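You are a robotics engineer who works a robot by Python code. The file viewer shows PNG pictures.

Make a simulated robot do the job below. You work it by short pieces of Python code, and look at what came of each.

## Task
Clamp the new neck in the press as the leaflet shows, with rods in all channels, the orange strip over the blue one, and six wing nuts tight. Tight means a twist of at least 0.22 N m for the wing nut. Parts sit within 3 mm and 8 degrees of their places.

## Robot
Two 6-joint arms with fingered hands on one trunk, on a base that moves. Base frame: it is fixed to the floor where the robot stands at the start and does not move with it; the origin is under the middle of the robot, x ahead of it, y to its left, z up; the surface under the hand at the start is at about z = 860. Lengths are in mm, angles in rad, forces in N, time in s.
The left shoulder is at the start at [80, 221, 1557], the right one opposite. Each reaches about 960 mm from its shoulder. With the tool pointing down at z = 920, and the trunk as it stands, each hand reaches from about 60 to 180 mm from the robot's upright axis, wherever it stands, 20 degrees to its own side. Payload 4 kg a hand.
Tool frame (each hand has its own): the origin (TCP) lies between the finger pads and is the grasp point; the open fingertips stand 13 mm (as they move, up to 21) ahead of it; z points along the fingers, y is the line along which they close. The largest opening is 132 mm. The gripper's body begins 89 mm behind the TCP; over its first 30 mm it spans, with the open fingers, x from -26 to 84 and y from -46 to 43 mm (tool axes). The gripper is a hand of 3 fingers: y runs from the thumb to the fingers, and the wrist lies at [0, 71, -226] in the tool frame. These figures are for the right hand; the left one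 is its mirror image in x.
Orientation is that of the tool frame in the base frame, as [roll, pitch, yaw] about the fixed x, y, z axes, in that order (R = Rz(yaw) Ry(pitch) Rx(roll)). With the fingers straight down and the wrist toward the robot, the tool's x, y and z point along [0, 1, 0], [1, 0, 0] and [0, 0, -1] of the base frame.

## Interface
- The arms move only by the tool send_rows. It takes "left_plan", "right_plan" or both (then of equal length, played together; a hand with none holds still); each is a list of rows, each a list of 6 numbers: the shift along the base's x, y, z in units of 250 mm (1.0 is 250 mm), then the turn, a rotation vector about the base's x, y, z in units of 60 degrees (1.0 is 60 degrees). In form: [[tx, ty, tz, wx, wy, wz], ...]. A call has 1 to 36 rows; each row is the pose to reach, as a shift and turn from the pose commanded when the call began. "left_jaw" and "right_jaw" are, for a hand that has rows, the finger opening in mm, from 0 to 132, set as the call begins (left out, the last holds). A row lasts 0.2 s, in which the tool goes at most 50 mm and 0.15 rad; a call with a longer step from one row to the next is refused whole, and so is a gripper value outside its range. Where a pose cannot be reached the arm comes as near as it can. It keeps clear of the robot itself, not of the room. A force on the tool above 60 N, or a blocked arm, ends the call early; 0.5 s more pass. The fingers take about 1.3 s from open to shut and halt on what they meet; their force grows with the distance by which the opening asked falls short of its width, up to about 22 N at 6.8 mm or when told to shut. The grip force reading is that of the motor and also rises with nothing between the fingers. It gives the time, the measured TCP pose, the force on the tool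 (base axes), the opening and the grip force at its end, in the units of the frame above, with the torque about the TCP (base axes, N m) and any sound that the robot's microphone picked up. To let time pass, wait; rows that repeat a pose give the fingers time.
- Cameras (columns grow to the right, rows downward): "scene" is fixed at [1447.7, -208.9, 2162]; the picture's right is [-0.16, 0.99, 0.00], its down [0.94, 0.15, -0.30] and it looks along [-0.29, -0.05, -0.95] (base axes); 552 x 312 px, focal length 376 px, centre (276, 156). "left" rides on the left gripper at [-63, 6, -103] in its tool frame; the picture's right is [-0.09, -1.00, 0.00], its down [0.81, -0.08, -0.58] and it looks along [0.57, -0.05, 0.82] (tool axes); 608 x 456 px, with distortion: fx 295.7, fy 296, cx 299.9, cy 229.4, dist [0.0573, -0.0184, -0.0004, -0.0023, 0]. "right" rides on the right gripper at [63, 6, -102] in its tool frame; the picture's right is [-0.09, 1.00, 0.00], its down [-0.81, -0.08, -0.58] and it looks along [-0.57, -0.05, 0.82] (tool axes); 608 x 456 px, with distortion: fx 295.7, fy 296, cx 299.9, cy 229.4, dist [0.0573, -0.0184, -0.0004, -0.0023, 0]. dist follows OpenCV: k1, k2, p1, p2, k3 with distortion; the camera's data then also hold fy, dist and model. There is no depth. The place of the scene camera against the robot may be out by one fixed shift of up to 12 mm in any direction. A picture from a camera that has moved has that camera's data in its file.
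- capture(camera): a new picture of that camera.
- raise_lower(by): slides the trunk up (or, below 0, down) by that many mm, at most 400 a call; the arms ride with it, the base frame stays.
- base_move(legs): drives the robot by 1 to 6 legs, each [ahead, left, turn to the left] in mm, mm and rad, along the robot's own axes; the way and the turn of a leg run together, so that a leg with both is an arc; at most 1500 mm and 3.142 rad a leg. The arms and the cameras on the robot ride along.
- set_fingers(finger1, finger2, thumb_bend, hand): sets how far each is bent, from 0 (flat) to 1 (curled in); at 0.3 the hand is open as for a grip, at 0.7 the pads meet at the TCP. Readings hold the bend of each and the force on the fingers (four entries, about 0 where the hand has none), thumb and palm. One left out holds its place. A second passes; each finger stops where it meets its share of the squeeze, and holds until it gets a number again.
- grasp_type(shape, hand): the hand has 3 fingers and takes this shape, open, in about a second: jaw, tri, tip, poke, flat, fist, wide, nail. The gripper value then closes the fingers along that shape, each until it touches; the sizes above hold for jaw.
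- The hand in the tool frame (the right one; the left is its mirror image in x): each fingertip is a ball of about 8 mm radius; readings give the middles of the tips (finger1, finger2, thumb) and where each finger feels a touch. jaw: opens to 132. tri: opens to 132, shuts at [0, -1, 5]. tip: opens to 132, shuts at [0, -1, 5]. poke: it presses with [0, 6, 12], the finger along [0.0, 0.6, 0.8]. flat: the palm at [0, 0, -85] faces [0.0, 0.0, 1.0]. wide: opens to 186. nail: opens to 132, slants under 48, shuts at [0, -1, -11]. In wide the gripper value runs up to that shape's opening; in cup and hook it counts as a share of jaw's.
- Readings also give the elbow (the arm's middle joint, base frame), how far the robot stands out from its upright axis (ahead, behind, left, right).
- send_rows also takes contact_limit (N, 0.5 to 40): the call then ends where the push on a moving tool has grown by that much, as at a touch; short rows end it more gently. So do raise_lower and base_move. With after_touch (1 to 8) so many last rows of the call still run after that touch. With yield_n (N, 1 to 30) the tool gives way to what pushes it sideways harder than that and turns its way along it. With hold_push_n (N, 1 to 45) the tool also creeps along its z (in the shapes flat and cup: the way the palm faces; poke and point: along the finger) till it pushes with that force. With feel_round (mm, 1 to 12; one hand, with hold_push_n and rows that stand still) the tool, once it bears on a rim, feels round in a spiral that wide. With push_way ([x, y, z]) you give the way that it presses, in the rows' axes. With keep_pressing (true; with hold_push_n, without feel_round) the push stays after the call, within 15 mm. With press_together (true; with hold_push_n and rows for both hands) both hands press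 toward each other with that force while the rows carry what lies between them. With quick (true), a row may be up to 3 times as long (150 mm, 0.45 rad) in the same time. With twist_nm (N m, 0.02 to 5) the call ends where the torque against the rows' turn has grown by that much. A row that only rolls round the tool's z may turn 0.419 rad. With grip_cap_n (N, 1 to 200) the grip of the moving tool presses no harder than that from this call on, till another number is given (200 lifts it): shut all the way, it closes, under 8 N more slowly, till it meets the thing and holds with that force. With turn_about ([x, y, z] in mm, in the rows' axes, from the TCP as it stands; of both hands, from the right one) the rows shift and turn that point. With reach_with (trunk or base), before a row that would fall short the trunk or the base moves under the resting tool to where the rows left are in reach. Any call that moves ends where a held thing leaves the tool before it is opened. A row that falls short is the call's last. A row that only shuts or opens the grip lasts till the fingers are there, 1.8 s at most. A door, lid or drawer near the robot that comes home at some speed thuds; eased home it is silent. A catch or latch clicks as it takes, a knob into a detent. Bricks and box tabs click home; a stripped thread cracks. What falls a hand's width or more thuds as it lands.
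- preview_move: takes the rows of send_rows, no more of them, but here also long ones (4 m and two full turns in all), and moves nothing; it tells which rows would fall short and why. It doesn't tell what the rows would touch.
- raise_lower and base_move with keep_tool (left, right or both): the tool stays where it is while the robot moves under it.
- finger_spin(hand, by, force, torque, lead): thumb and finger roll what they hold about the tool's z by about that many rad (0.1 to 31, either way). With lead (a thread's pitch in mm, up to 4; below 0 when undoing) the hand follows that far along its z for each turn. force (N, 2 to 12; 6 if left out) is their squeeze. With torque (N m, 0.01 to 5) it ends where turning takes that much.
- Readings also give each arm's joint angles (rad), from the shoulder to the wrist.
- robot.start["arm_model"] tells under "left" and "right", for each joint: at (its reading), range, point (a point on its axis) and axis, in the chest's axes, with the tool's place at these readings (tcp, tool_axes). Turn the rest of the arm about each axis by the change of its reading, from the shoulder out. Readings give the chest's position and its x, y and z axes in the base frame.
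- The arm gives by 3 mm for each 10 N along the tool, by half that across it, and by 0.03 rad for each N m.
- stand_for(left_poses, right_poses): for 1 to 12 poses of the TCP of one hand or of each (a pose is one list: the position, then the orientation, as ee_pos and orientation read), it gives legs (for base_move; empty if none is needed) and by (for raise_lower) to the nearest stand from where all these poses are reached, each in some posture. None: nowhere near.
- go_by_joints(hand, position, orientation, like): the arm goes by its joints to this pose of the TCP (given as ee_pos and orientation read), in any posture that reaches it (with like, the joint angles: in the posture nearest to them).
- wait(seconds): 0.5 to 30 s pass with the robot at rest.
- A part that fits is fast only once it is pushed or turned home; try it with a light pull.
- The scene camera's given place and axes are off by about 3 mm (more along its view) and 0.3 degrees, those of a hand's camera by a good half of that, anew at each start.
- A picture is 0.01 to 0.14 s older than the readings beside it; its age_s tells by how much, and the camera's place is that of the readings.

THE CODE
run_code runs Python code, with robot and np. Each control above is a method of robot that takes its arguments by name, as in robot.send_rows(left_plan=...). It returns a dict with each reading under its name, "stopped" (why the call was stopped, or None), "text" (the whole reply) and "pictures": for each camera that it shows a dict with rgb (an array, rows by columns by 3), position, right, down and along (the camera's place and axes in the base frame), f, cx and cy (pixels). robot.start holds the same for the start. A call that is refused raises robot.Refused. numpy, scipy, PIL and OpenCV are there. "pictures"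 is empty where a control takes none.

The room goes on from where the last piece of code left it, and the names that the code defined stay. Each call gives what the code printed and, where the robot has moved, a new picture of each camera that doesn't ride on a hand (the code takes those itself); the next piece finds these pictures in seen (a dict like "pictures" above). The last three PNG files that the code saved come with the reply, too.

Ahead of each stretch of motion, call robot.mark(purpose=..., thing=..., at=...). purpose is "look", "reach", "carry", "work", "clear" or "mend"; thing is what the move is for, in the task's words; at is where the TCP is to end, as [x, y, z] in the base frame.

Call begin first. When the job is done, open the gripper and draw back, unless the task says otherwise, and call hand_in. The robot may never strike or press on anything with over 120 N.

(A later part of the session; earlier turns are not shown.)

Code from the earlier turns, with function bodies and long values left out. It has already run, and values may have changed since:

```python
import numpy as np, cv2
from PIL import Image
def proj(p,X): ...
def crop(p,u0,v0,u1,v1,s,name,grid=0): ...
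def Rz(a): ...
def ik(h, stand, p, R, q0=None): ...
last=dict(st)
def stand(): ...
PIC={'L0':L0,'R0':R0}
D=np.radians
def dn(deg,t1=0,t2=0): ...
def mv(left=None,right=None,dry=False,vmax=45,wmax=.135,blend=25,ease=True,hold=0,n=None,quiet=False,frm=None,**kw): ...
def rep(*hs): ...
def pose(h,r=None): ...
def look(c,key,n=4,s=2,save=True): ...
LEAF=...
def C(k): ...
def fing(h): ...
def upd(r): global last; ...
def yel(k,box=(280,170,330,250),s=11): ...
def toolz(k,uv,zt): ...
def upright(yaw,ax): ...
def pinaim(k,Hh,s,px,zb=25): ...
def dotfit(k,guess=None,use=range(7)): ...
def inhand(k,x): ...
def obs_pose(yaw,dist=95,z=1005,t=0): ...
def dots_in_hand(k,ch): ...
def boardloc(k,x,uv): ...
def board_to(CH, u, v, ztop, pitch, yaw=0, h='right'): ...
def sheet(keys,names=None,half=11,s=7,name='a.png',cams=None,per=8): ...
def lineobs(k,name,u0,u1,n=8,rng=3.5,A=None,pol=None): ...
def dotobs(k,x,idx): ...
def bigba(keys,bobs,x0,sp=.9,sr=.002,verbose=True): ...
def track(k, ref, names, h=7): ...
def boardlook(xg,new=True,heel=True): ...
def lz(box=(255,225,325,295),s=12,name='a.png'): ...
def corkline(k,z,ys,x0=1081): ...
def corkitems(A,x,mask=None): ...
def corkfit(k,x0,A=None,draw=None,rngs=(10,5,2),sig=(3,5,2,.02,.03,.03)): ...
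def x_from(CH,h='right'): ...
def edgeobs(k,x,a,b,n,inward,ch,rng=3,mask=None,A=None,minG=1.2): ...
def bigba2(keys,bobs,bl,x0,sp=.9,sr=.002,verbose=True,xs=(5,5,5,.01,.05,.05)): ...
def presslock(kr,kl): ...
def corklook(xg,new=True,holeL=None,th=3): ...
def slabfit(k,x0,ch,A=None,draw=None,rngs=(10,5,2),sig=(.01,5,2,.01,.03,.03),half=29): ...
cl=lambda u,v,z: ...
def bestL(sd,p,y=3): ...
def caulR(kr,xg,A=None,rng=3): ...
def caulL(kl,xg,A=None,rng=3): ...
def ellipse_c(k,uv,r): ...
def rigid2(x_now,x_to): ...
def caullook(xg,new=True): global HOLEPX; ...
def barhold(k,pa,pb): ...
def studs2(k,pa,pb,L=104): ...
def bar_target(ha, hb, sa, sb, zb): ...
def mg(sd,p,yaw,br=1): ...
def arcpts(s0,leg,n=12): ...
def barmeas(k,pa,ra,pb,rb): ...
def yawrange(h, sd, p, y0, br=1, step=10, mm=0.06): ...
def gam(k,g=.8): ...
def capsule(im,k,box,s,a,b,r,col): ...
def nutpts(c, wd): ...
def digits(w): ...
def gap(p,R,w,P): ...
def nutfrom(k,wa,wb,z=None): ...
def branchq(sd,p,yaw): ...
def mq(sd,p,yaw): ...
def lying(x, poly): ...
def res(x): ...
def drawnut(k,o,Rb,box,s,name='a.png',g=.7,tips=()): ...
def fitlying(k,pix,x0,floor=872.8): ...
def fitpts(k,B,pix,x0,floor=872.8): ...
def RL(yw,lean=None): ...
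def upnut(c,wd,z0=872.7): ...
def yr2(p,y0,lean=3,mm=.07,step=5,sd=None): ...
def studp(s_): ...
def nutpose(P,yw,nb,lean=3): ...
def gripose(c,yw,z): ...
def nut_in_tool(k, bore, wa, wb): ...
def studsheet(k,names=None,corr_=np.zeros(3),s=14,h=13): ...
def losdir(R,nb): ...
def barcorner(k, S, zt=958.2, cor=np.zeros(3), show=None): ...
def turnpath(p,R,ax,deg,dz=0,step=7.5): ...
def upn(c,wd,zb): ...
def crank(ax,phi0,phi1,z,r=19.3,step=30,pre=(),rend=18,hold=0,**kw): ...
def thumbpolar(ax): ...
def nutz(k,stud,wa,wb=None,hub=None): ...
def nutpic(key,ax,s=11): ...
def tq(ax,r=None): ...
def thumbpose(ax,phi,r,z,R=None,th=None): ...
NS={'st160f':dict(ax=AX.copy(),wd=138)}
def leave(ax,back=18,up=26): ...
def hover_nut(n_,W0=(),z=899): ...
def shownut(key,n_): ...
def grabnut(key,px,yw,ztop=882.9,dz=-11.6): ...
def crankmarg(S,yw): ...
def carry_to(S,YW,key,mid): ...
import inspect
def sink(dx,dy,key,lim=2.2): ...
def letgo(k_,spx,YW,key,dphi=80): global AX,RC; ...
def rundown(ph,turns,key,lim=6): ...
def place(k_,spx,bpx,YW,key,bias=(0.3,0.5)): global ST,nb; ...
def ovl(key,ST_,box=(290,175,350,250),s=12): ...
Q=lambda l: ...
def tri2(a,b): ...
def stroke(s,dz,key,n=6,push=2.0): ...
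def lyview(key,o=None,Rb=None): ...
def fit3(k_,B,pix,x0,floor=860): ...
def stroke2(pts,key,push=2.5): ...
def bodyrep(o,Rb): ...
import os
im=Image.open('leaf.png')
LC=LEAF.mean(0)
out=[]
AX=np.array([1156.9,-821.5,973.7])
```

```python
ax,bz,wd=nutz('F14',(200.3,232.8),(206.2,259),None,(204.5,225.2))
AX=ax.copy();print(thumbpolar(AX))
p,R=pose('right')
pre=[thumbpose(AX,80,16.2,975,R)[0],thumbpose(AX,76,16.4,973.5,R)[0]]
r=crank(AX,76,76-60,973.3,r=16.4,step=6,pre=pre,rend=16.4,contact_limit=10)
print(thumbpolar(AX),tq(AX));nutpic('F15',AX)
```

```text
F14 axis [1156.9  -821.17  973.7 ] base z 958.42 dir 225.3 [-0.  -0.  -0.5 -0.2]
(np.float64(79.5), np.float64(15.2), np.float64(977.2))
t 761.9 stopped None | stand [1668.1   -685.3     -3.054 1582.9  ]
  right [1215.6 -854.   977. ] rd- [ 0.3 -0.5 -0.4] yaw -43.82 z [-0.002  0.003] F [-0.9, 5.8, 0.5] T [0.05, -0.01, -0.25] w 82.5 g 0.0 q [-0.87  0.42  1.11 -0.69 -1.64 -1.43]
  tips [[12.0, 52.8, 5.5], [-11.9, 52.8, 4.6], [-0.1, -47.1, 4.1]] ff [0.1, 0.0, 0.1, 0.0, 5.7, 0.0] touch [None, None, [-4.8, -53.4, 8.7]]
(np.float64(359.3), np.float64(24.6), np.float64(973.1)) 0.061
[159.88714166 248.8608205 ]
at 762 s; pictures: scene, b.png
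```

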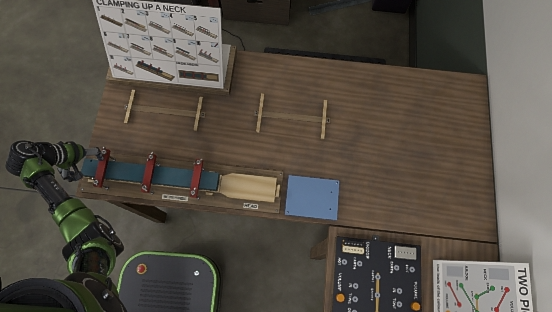

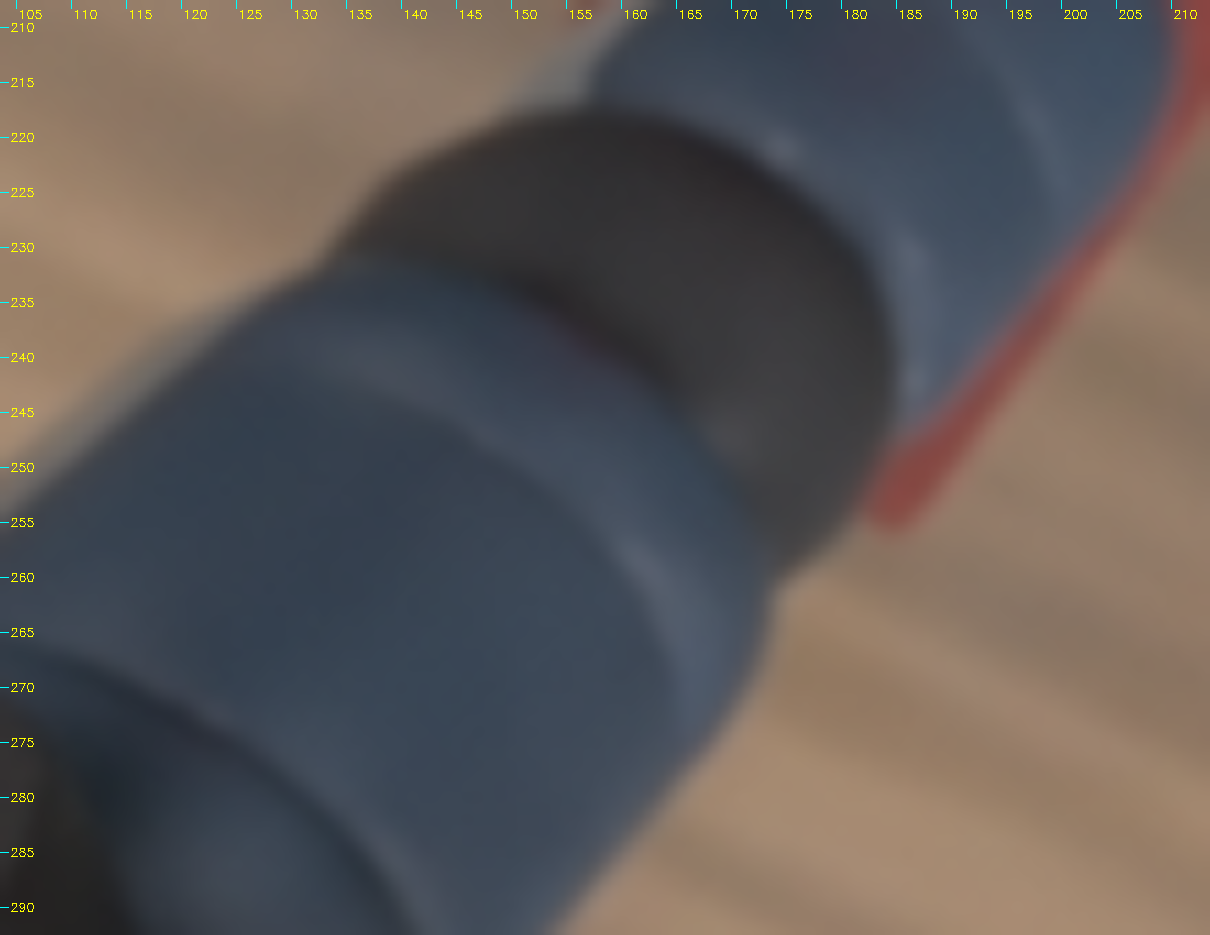

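```python
sd0=np.array(stand());print(sd0)
h=sd0[2];fw=np.array([np.cos(h),np.sin(h)]);lf=np.array([-np.sin(h),np.cos(h)])
SL=[('st-160f',330),('st-160n',340),('st0f',320),('st0n',330),('st160f',300),('st160n',310)]
def yr3(p,y0,sd,mm=.06,step=10):
    s=[o_ for o_ in ik('right',sd,p,dn(y0)) if abs(o_['q'][3])<2 and o_['q'][5]<0]
    if not s:return None
    o0=max(s,key=lambda o_:o_['marg']);out=[]
    for sg in(-1,1):
        q=o0['q'];y=y0
        while abs(y-y0)<400:
            o_=ik('right',sd,p,dn(y+sg*step),q)[0]
            if o_['ep']>1 or o_['er']>.005 or o_['marg']<mm:break
            q=o_['q'];y+=sg*step
        out.append(y)
    return out
for b in(0,60,120,180,240):
    sd=list(np.r_[sd0[:2]-fw*b,sd0[2:]])
    print(b,[yr3(studp(s)+[0,0,2],y,sd) for s,y in SL])
print({k_:(v['range']) for k_,v in enumerate(robot.start['arm_model']['right']['joints'])} if 'joints' in robot.start['arm_model']['right'] else robot.start['arm_model']['right'].keys())
```

```text
[1668.1        -685.3          -3.05408333 1582.9       ]
0 [[50, 390], [300, 400], [270, 370], [290, 380], [260, 350], [260, 350]]
60 [[300, 380], [280, 390], [250, 370], [280, 370], [250, 350], [260, 350]]
120 [None, [260, 390], [270, 370], [270, 370], [210, 350], [250, 350]]
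180 [None, [310, 380], [310, 370], [230, 370], [280, 350], [240, 350]]
240 [None, None, None, [280, 370], None, [240, 350]]
dict_keys(['at', 'range', 'point', 'axis', 'slides', 'tcp', 'tool_axes'])
at 762 s; pictures: none, as the robot has not moved
```

```python
print(robot.start['arm_model']['right']['range'])
P0=studp('st-160f')+[0,0,2]
def sweep(p,sd,y0=330,lean=0):
    s=[o_ for o_ in ik('right',sd,p,dn(y0)) if abs(o_['q'][3])<2 and o_['q'][5]<0]
    q=max(s,key=lambda o_:o_['marg'])['q']
    for y in range(y0,-20,-20):
        o_=ik('right',sd,p,dn(y),q)[0];q=o_['q'];print(y,q.round(2),round(o_['ep'],1),round(o_['marg'],2))
sweep(P0,list(sd0),390)
```

```text
[[-1.8675, 1.8675], [-1.15192, 2.16421], [0.0, 0.0], [0.03491, 2.56563], [-2.86234, 2.86234], [-2.00713, 2.00713], [-3.00197, 3.00197]]
390 [-0.64  0.24  1.36 -0.17 -0.92 -2.88] 0.0 0.12
370 [-0.69  0.27  1.32 -0.44 -1.03 -2.42] 0.0 0.58
350 [-0.73  0.32  1.25 -0.61 -1.21 -2.04] 0.0 0.8
330 [-0.74  0.4   1.14 -0.69 -1.41 -1.71] 0.0 0.6
310 [-0.75  0.48  1.01 -0.69 -1.59 -1.41] 0.0 0.41
290 [-0.73  0.57  0.86 -0.62 -1.75 -1.11] 0.0 0.26
270 [-0.71  0.67  0.69 -0.49 -1.86 -0.79] 0.0 0.15
250 [-0.67  0.76  0.52 -0.31 -1.91 -0.47] 0.0 0.1
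230 [-0.64  0.84  0.37 -0.1  -1.9  -0.15] 0.0 0.11
210 [-0.6   0.84  0.37  0.11 -1.9   0.16] 0.0 0.11
190 [-0.56  0.76  0.52  0.31 -1.91  0.48] 0.0 0.1
170 [-0.52  0.66  0.69  0.49 -1.86  0.8 ] 0.0 0.15
150 [-0.5   0.57  0.86  0.62 -1.75  1.12] 0.0 0.26
130 [-0.49  0.48  1.01  0.69 -1.59  1.42] 0.0 0.42
110 [-0.49  0.39  1.14  0.69 -1.4   1.72] 0.0 0.61
90 [-0.51  0.32  1.25  0.61 -1.2   2.05] 0.0 0.8
70 [-0.54  0.27  1.32  0.43 -1.03  2.43] 0.0 0.57
50 [-0.59  0.24  1.36  0.16 -0.92  2.9 ] 0.0 0.1
30 [-0.64  0.26  1.35 -0.17 -0.93  3.  ] 36.4 0.0
10 [-0.7   0.35  1.26 -0.44 -1.05  3.  ] 78.0 0.0
-10 [-0.72  0.51  1.04 -0.61 -1.19  3.  ] 113.7 0.0
at 762 s; pictures: none, as the robot has not moved
```

```python
p,R=pose('right')
AXT=np.array([6.8,-0.5,4.5])   # nut axis in the tool frame for the two-wing grip
def cpose(ax,yaw,z=971.9,lean=0):
    R=RL(yaw,lean);return np.array([ax[0],ax[1],z])-R@AXT,R
robot.mark(purpose='work',thing='wing nut',at=list(map(float,cpose(AX,379)[0])))
mv(right=[(p+[-0.5,4.5,1],R),(p+[-2,5,12],R),(p+[-8,8,30],R)],vmax=10,blend=3,quiet=True);rep('right');fing('right')
look('right','T0',n=6,save=False)
r=upd(robot.grasp_type(shape='jaw',hand='right'));fing('right')
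nutpic('T1',AX)
```

```text
>> ["right joints allow a turn about the tool's z of: [0.698, -1.396]"]
t 764.0 stopped None | stand [1667.9   -686.6     -3.054 1583.   ]
  right [1207.5 -848.4 1007.5] rd- [ 0.6  0.1 -0.1] yaw -43.40 z [ 0.001 -0.002] F [-0.5, 0.5, 0.0] T [0.0, 0.03, -0.03] w 90.1 g 0.1 q [-0.85  0.4   1.22 -0.7  -1.69 -1.51]
  tips [[12.0, 52.8, 5.5], [-11.9, 52.8, 4.6], [-0.3, -53.7, 4.2]] ff [0.1, 0.0, 0.0, 0.1, 0.1, 0.1] touch None
  tips [[11.8, 72.4, 5.3], [-12.1, 73.5, 6.0], [-0.3, -74.5, 4.4]] ff [0.0, 0.0, 0.0, 0.0, 0.1, 0.0] touch None
[198.56054576 208.01709436]
at 765 s; pictures: scene, b.png
```

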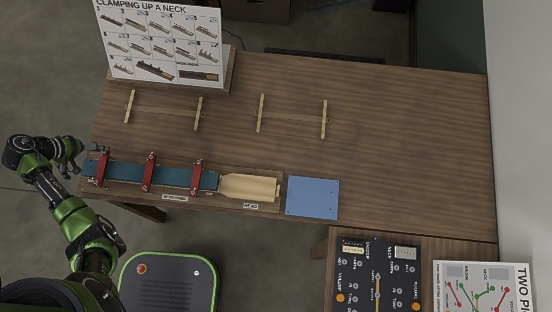

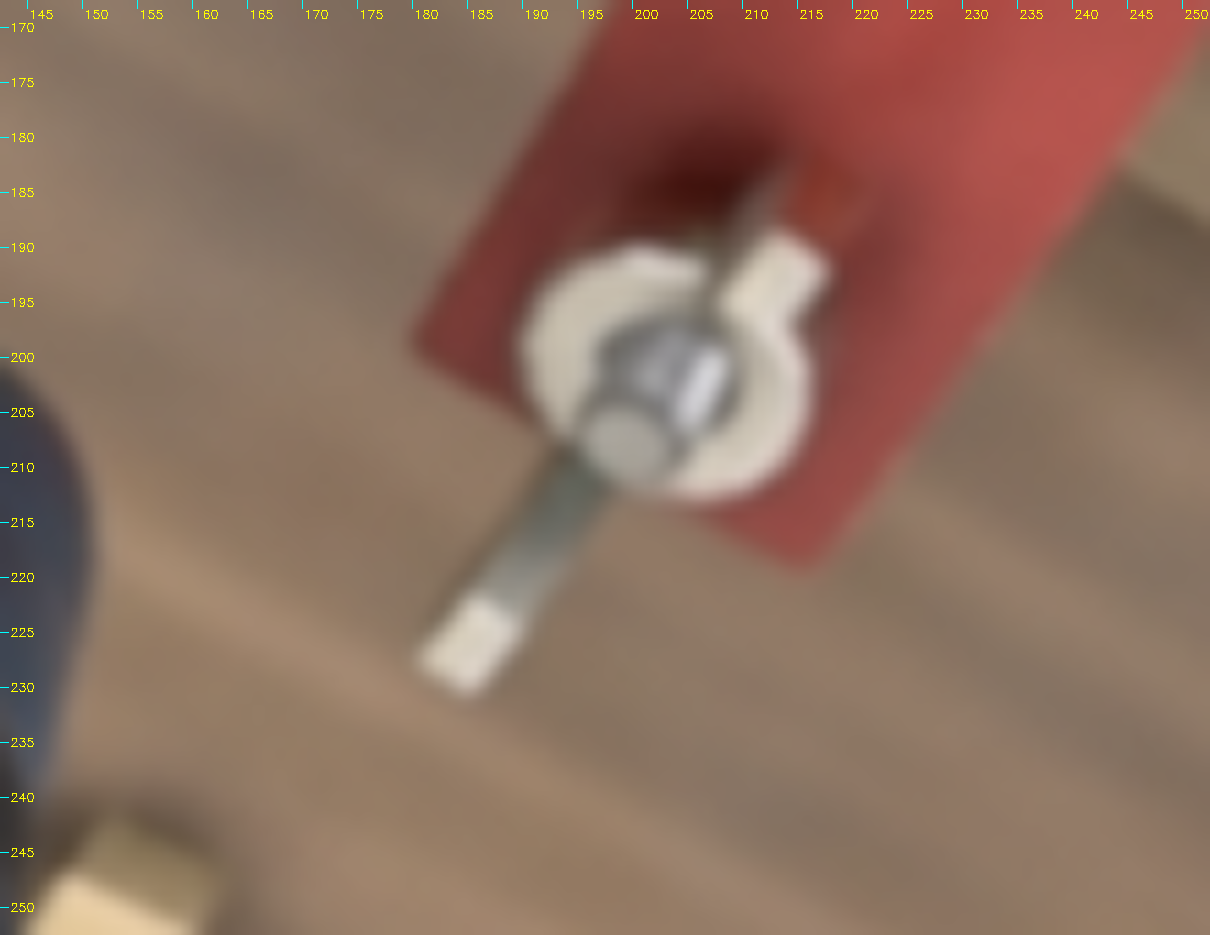

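```python
ax,bz,wd=nutz('T1',(199.5,207.8),(185.3,226.3),(213,193.5),(203,201.3))
for y in(370,380,390,395,400):
    p_,R_=cpose(ax,y);o_=[x for x in ik('right',stand(),p_,R_) if abs(x['q'][3])<2];print(y,[(x['q'].round(2),round(x['marg'],2)) for x in o_])
for y in(190,200,210,220):
    p_,R_=cpose(ax,y);o_=[x for x in ik('right',stand(),p_,R_) if abs(x['q'][3])<2];print(y,[(x['q'].round(2),round(x['marg'],2)) for x in o_])
```

```text
T1 axis [1157.35 -821.47  973.7 ] base z 958.05 dir 178.9 [-0.2 -0.7 -0.6  0.  -0.2  0.2]
370 [(array([-0.7 ,  0.28,  1.31, -0.45, -1.04, -2.41]), np.float64(0.59))]
380 [(array([-0.68,  0.26,  1.34, -0.32, -0.97, -2.63]), np.float64(0.37))]
390 [(array([-0.66,  0.24,  1.36, -0.18, -0.93, -2.87]), np.float64(0.14))]
395 [(array([-0.64,  0.24,  1.37, -0.1 , -0.91, -2.99]), np.float64(0.01))]
400 []
190 [(array([-0.55,  0.73,  0.57,  0.31, -1.93,  0.47]), np.float64(0.08))]
200 [(array([-0.56,  0.78,  0.49,  0.21, -1.93,  0.31]), np.float64(0.08))]
210 [(array([-0.58,  0.82,  0.41,  0.1 , -1.92,  0.15]), np.float64(0.09))]
220 [(array([-0.6 ,  0.84,  0.36, -0.  , -1.9 , -0.01]), np.float64(0.11))]
at 765 s; pictures: none, as the robot has not moved
```

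```python
AX=ax.copy()
def cview(key,ax,wd,bz=958.2):
    look('right',key,n=8,save=False);uv=proj(C(key),ax);print('pred stud',uv.round(1))
    drawnut(key,*upnut(ax,wd,bz),(235,125,365,245),9,tips=[(np.array(t_)+[1,0,0],8) for t_ in last['right_fingertips']])
hp,hR=cpose(AX,381)
mv(right=[(hp+[0,0,29],hR),(hp+[0,0,22],hR)],right_jaw=10,hold=1,blend=5);fing('right')
cview('T2',AX,wd)
```

```text
plan right n 11 minmarg 0.33 maxdq 0.16 elbowz 1229 err 0.0 q end [-0.68  0.25  1.41 -0.3  -1.03 -2.67] elbow [1474. -564. 1229.]
  >> ["right joints allow a turn about the tool's z of: [5.76, -0.175]"]
t 767.8 stopped None | stand [1668.    -686.2     -3.054 1583.1  ]
  right [1160.2 -827.2  997.7] rd- [ 0.1 -0.3 -0.5] yaw 21.13 z [-0.002 -0.002] F [0.7, 0.8, 0.1] T [-0.02, -0.03, 0.03] w 10.2 g 0.2 q [-0.68  0.26  1.41 -0.3  -1.02 -2.68]
  tips [[11.9, 12.7, 4.5], [-11.7, 12.6, 4.9], [0.9, -14.4, 3.2]] ff [0.0, 0.0, 0.0, 0.0, 0.0, 0.0] touch None
pred stud [297.5 170.6]
at 768 s; pictures: scene, a.png
```

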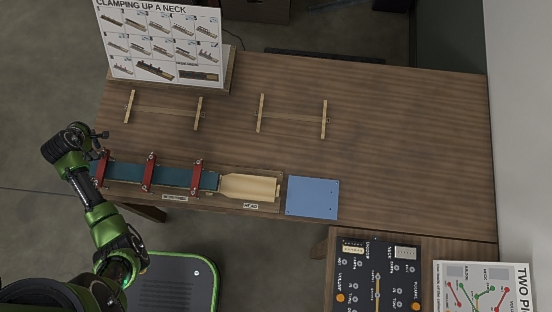

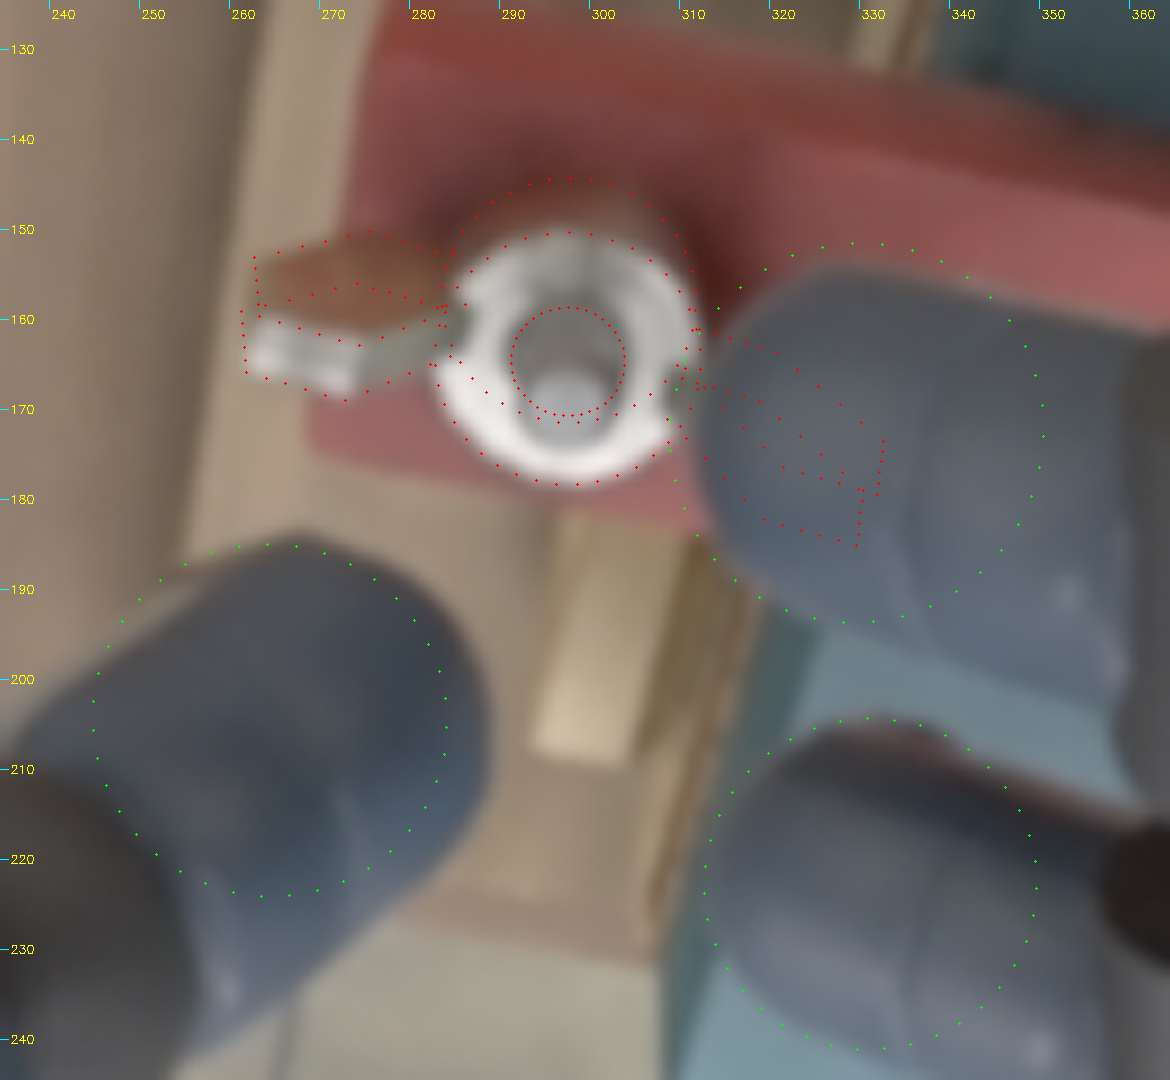

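```python
AXT=np.array([6.4,0.0,4.5])
def seat(ax,yaw):
    hp,hR=cpose(ax,yaw)
    mv(right=[(hp+[0,0,13],hR),(hp,hR)],vmax=5,blend=2,contact_limit=6,quiet=True);rep('right');fing('right')
def twist(ax,deg,lim=0.30,step=6.5,hold=2):
    p,R=pose('right');c=p+R@AXT;n=int(np.ceil(deg/step));rows=[]
    for i in range(1,n+1):
        a=-D(deg*i/n);Q=Rz(a);rows.append(list(np.r_[(c+Q@(p-c)-p)/250,0,0,a/D(60)]))
    rows+=[rows[-1]]*min(hold,36-n)
    pv=robot.preview_move(right_plan=rows)['text'];assert pv.startswith('every row is in reach'),pv
    r=upd(robot.send_rows(right_plan=rows,twist_nm=lim));rep('right');fing('right')
    print('  >>',[l for l in r['text'].split('\n') if not l.startswith(('left_','right_','clock','trunk','robot x','stands','chest'))]);print('twist',tq(ax))
    return r
def cpic(key,ax):
    look('right',key,n=8,save=False);print('pred stud',proj(C(key),ax).round(1));crop(gam(key,.8),240,140,360,250,10,'b.png',5)
seat(AX,381);cpic('T3',AX);i1=np.array(Image.open('b.png'));Image.fromarray(i1).save('a.png')
if not last['stopped']:
    twist(AX,90);cpic('T4',AX)
```

```text
>> ["right joints allow a turn about the tool's z of: [2.618, -0.175]"]
t 769.5 stopped None | stand [1668.    -686.2     -3.054 1583.1  ]
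  right [1159.  -827.9  976.6] rd- [0.1 0.6 0.4] yaw 21.15 z [-0.003 -0.002] F [-0.1, 0.1, 0.4] T [0.05, 0.01, 0.03] w 10.7 g 0.2 q [-0.68  0.26  1.34 -0.31 -0.96 -2.66]
  tips [[11.9, 12.7, 4.5], [-11.7, 12.6, 4.9], [0.9, -14.4, 3.2]] ff [0.3, 0.0, 0.0, 0.0, 0.1, 0.0] touch [[9.1, 7.5, 7.7], None, None]
pred stud [300.4 191.8]
t 775.1 stopped None | stand [1667.6   -686.3     -3.054 1583.   ]
  right [1151.6 -824.1  976.2] rd- [-0.2 -0.  -0.1] yaw -68.66 z [0.005 0.003] F [-0.4, 2.2, 0.2] T [0.02, 0.02, 0.24] w 10.4 g 0.0 q [-0.73  0.6   0.82 -0.63 -1.73 -1.13]
  tips [[11.9, 12.7, 4.5], [-11.7, 12.6, 4.9], [0.9, -14.4, 3.2]] ff [9.5, 0.0, 0.0, 0.0, 9.3, 0.0] touch [[5.7, 11.6, 4.9], None, [5.6, -13.2, 2.8]]
  >> ["right joints allow a turn about the tool's z of: [0.873, -1.745]"]
twist 0.226
pred stud [297.8 193.2]
at 775 s; pictures: scene, a.png, b.png
```

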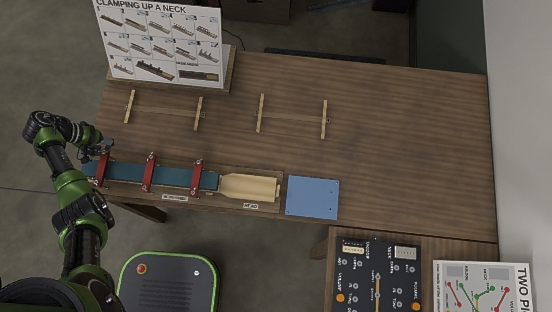

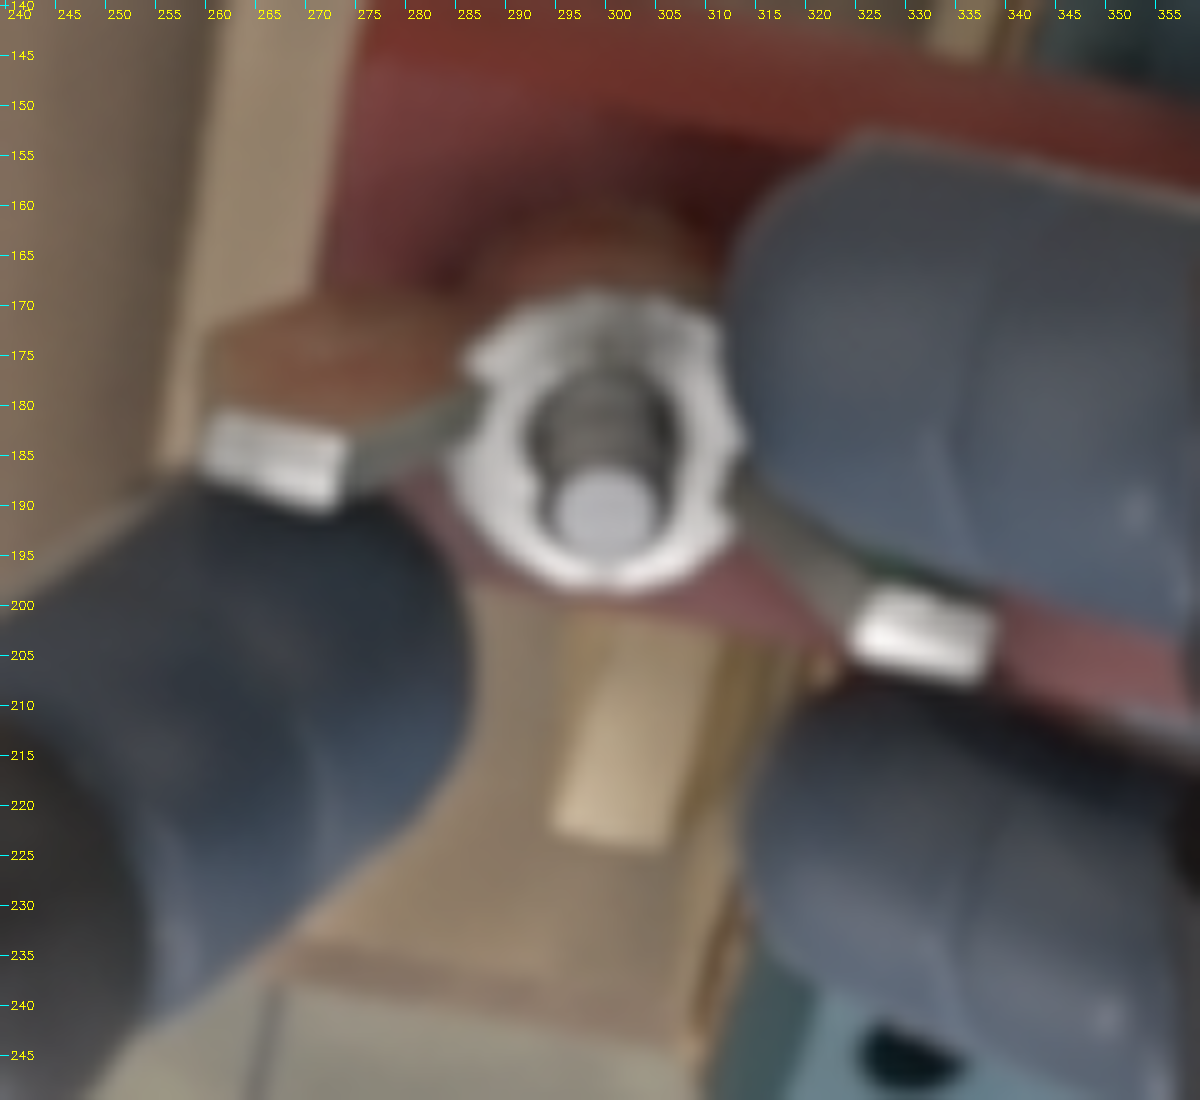

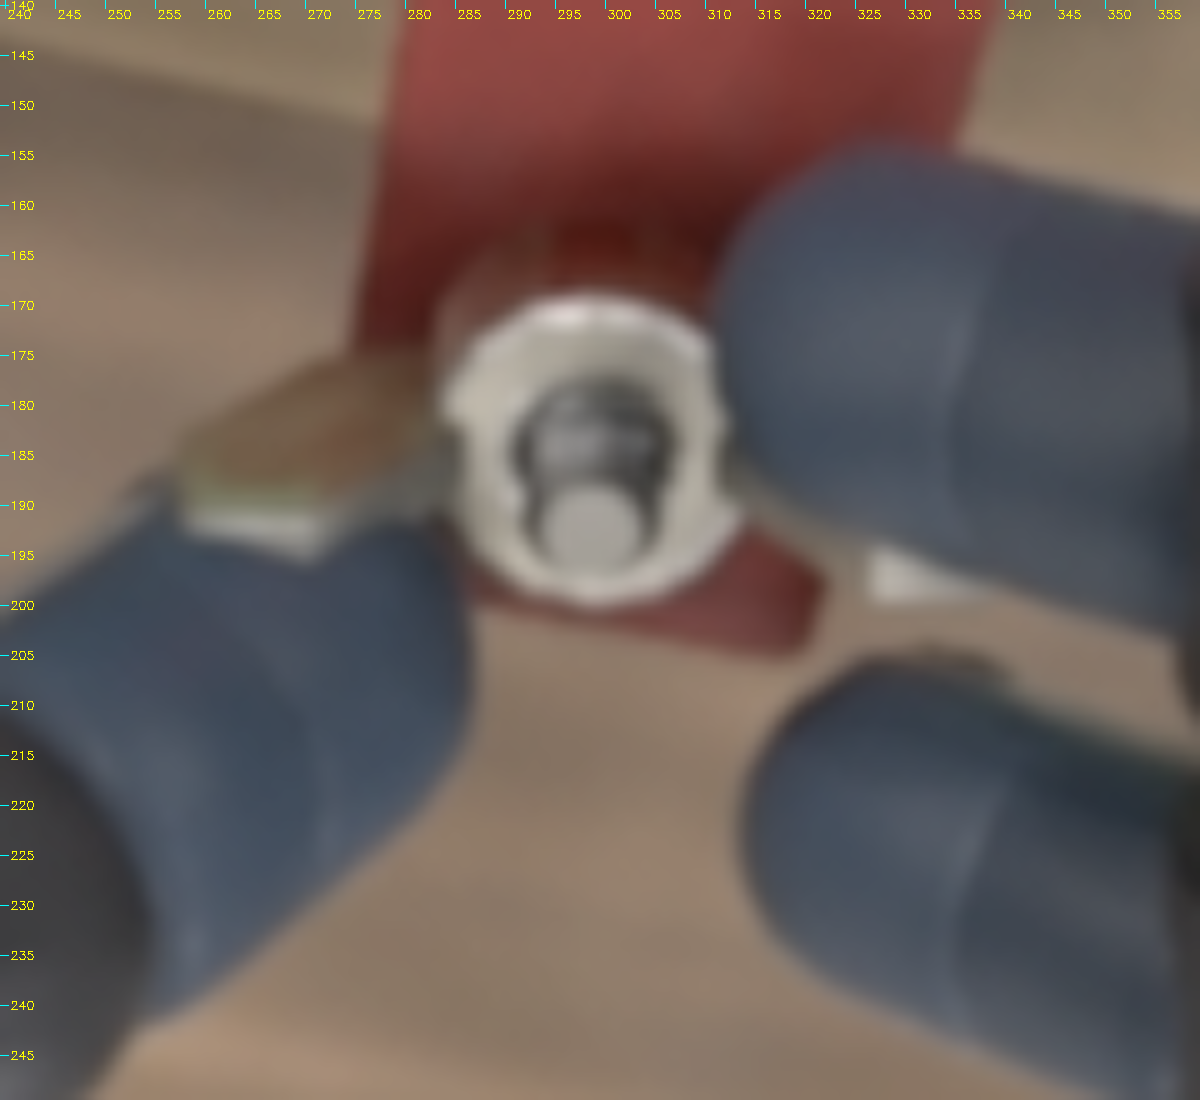

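```python
twist(AX,48,lim=0.15,step=6,hold=4);cpic('T5',AX)
```

```text
t 777.4 stopped stopped in row 8 (right hand): the torque grew by the amount asked; the commanded pose is now the measured one | stand [1667.5   -686.3     -3.054 1583.   ]
  right [1150.8 -819.5  976.7] rd- [-0.2  0.4  0.2] yaw -109.87 z [0.    0.004] F [-0.1, 3.7, 0.9] T [-0.02, -0.05, 0.44] w 9.7 g 0.0 q [-0.66  0.79  0.46 -0.31 -1.88 -0.47]
  tips [[11.9, 12.7, 4.5], [-11.7, 12.6, 4.9], [0.9, -14.4, 3.2]] ff [14.7, 0.1, 0.0, 0.1, 16.1, 0.0] touch [[7.0, 14.0, 5.8], None, [5.9, -13.7, 2.7]]
  >> ["right joints allow a turn about the tool's z of: [0.349, -2.443]", 'stopped in row 8 (right hand): the torque grew by the amount asked; the commanded pose is now the measured one']
twist 0.416
pred stud [297.5 191.5]
at 777 s; pictures: scene, b.png
```

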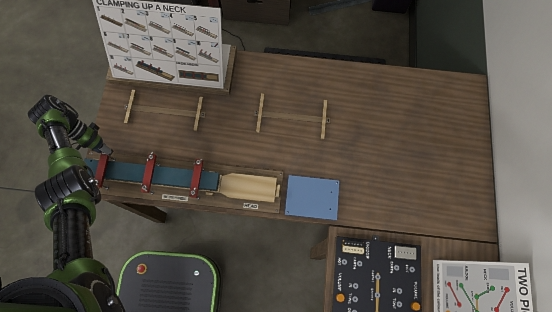

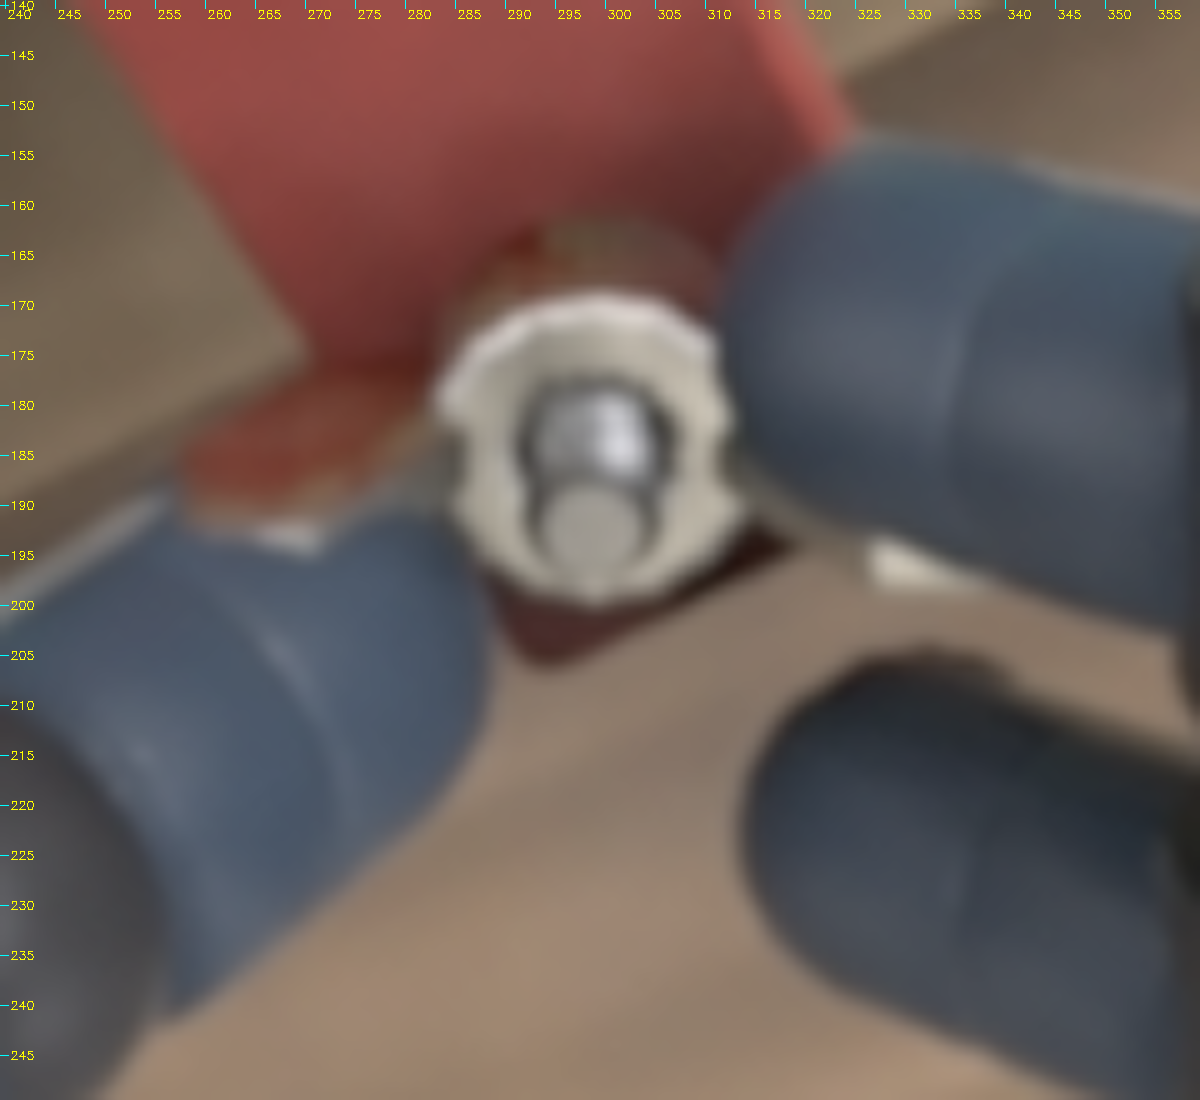

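```python
NS['st-160f']=dict(ax=AX.copy(),wd=64.5,tq=0.42)
def yr4(ax,y0,sd,lean,mm=.10,step=10):
    s=[o_ for o_ in ik('right',sd,*cpose(ax,y0,lean=lean)) if abs(o_['q'][3])<2 and o_['q'][5]<0]
    if not s:return None
    o0=max(s,key=lambda o_:o_['marg']);out=[]
    for sg in(-1,1):
        q=o0['q'];y=y0
        while abs(y-y0)<400:
            o_=ik('right',sd,*cpose(ax,y+sg*step,lean=lean),q)[0]
            if o_['ep']>1 or o_['er']>.005 or o_['marg']<mm:break
            q=o_['q'];y+=sg*step
        out.append(y)
    return out
sd0=np.array(stand())
for b in(0,60,110):
  for ln in(0,-6,-10,-13):
    sd=list(np.r_[sd0[:2]-fw*b,sd0[2:]])
    print(b,ln,[yr4(studp(s),y,sd,ln) for s,y in SL[1:]])
print(SL[1:],NS)
Image.open('back.png').save('a.png');Image.open('floor.png').save('b.png')
```

```text
0 0 [[300, 390], [280, 370], [290, 380], [260, 350], [270, 350]]
0 -6 [[290, 390], [270, 370], [290, 380], [250, 350], [260, 350]]
0 -10 [[290, 390], [270, 370], [280, 370], [250, 350], [260, 350]]
0 -13 [[290, 390], [260, 370], [280, 370], [250, 350], [250, 350]]
60 0 [[280, 390], [260, 370], [280, 370], [250, 350], [260, 350]]
60 -6 [[280, 390], [250, 370], [280, 370], [250, 350], [260, 350]]
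60 -10 [[280, 390], [250, 370], [270, 370], [240, 350], [250, 350]]
60 -13 [[270, 390], [250, 370], [270, 370], [240, 350], [250, 350]]
110 0 [[250, 390], [260, 370], [270, 370], [190, 350], [260, 350]]
110 -6 [[250, 390], [40, 370], [270, 370], [230, 350], [250, 350]]
110 -10 [[250, 380], [40, 370], [270, 370], [220, 350], [250, 350]]
110 -13 [[250, 380], [40, 360], [260, 370], [220, 350], [250, 350]]
[('st-160n', 340), ('st0f', 320), ('st0n', 330), ('st160f', 300), ('st160n', 310)] {'st160f': {'ax': array([1139.8, -502.5,  973.7]), 'wd': 138}, 'st160n': {'ax': array([1245.1, -496.8,  973.7]), 'wd': 155}, 'st0f': {'ax': array([1148.6, -662. ,  973.7]), 'wd': 161}, 'st0n': {'ax': array([1253. , -656.4,  973.7]), 'wd': np.float64(49.796015236299894)}, 'st-160n': {'ax': array([1261.1, -816.5,  973.7]), 'wd': np.float64(51.268403326233056)}, 'st-160f': {'ax': array([1157.34539453, -821.47127664,  973.7       ]), 'wd': 64.5, 'tq': 0.42}}
at 777 s; pictures: a.png, b.png
```

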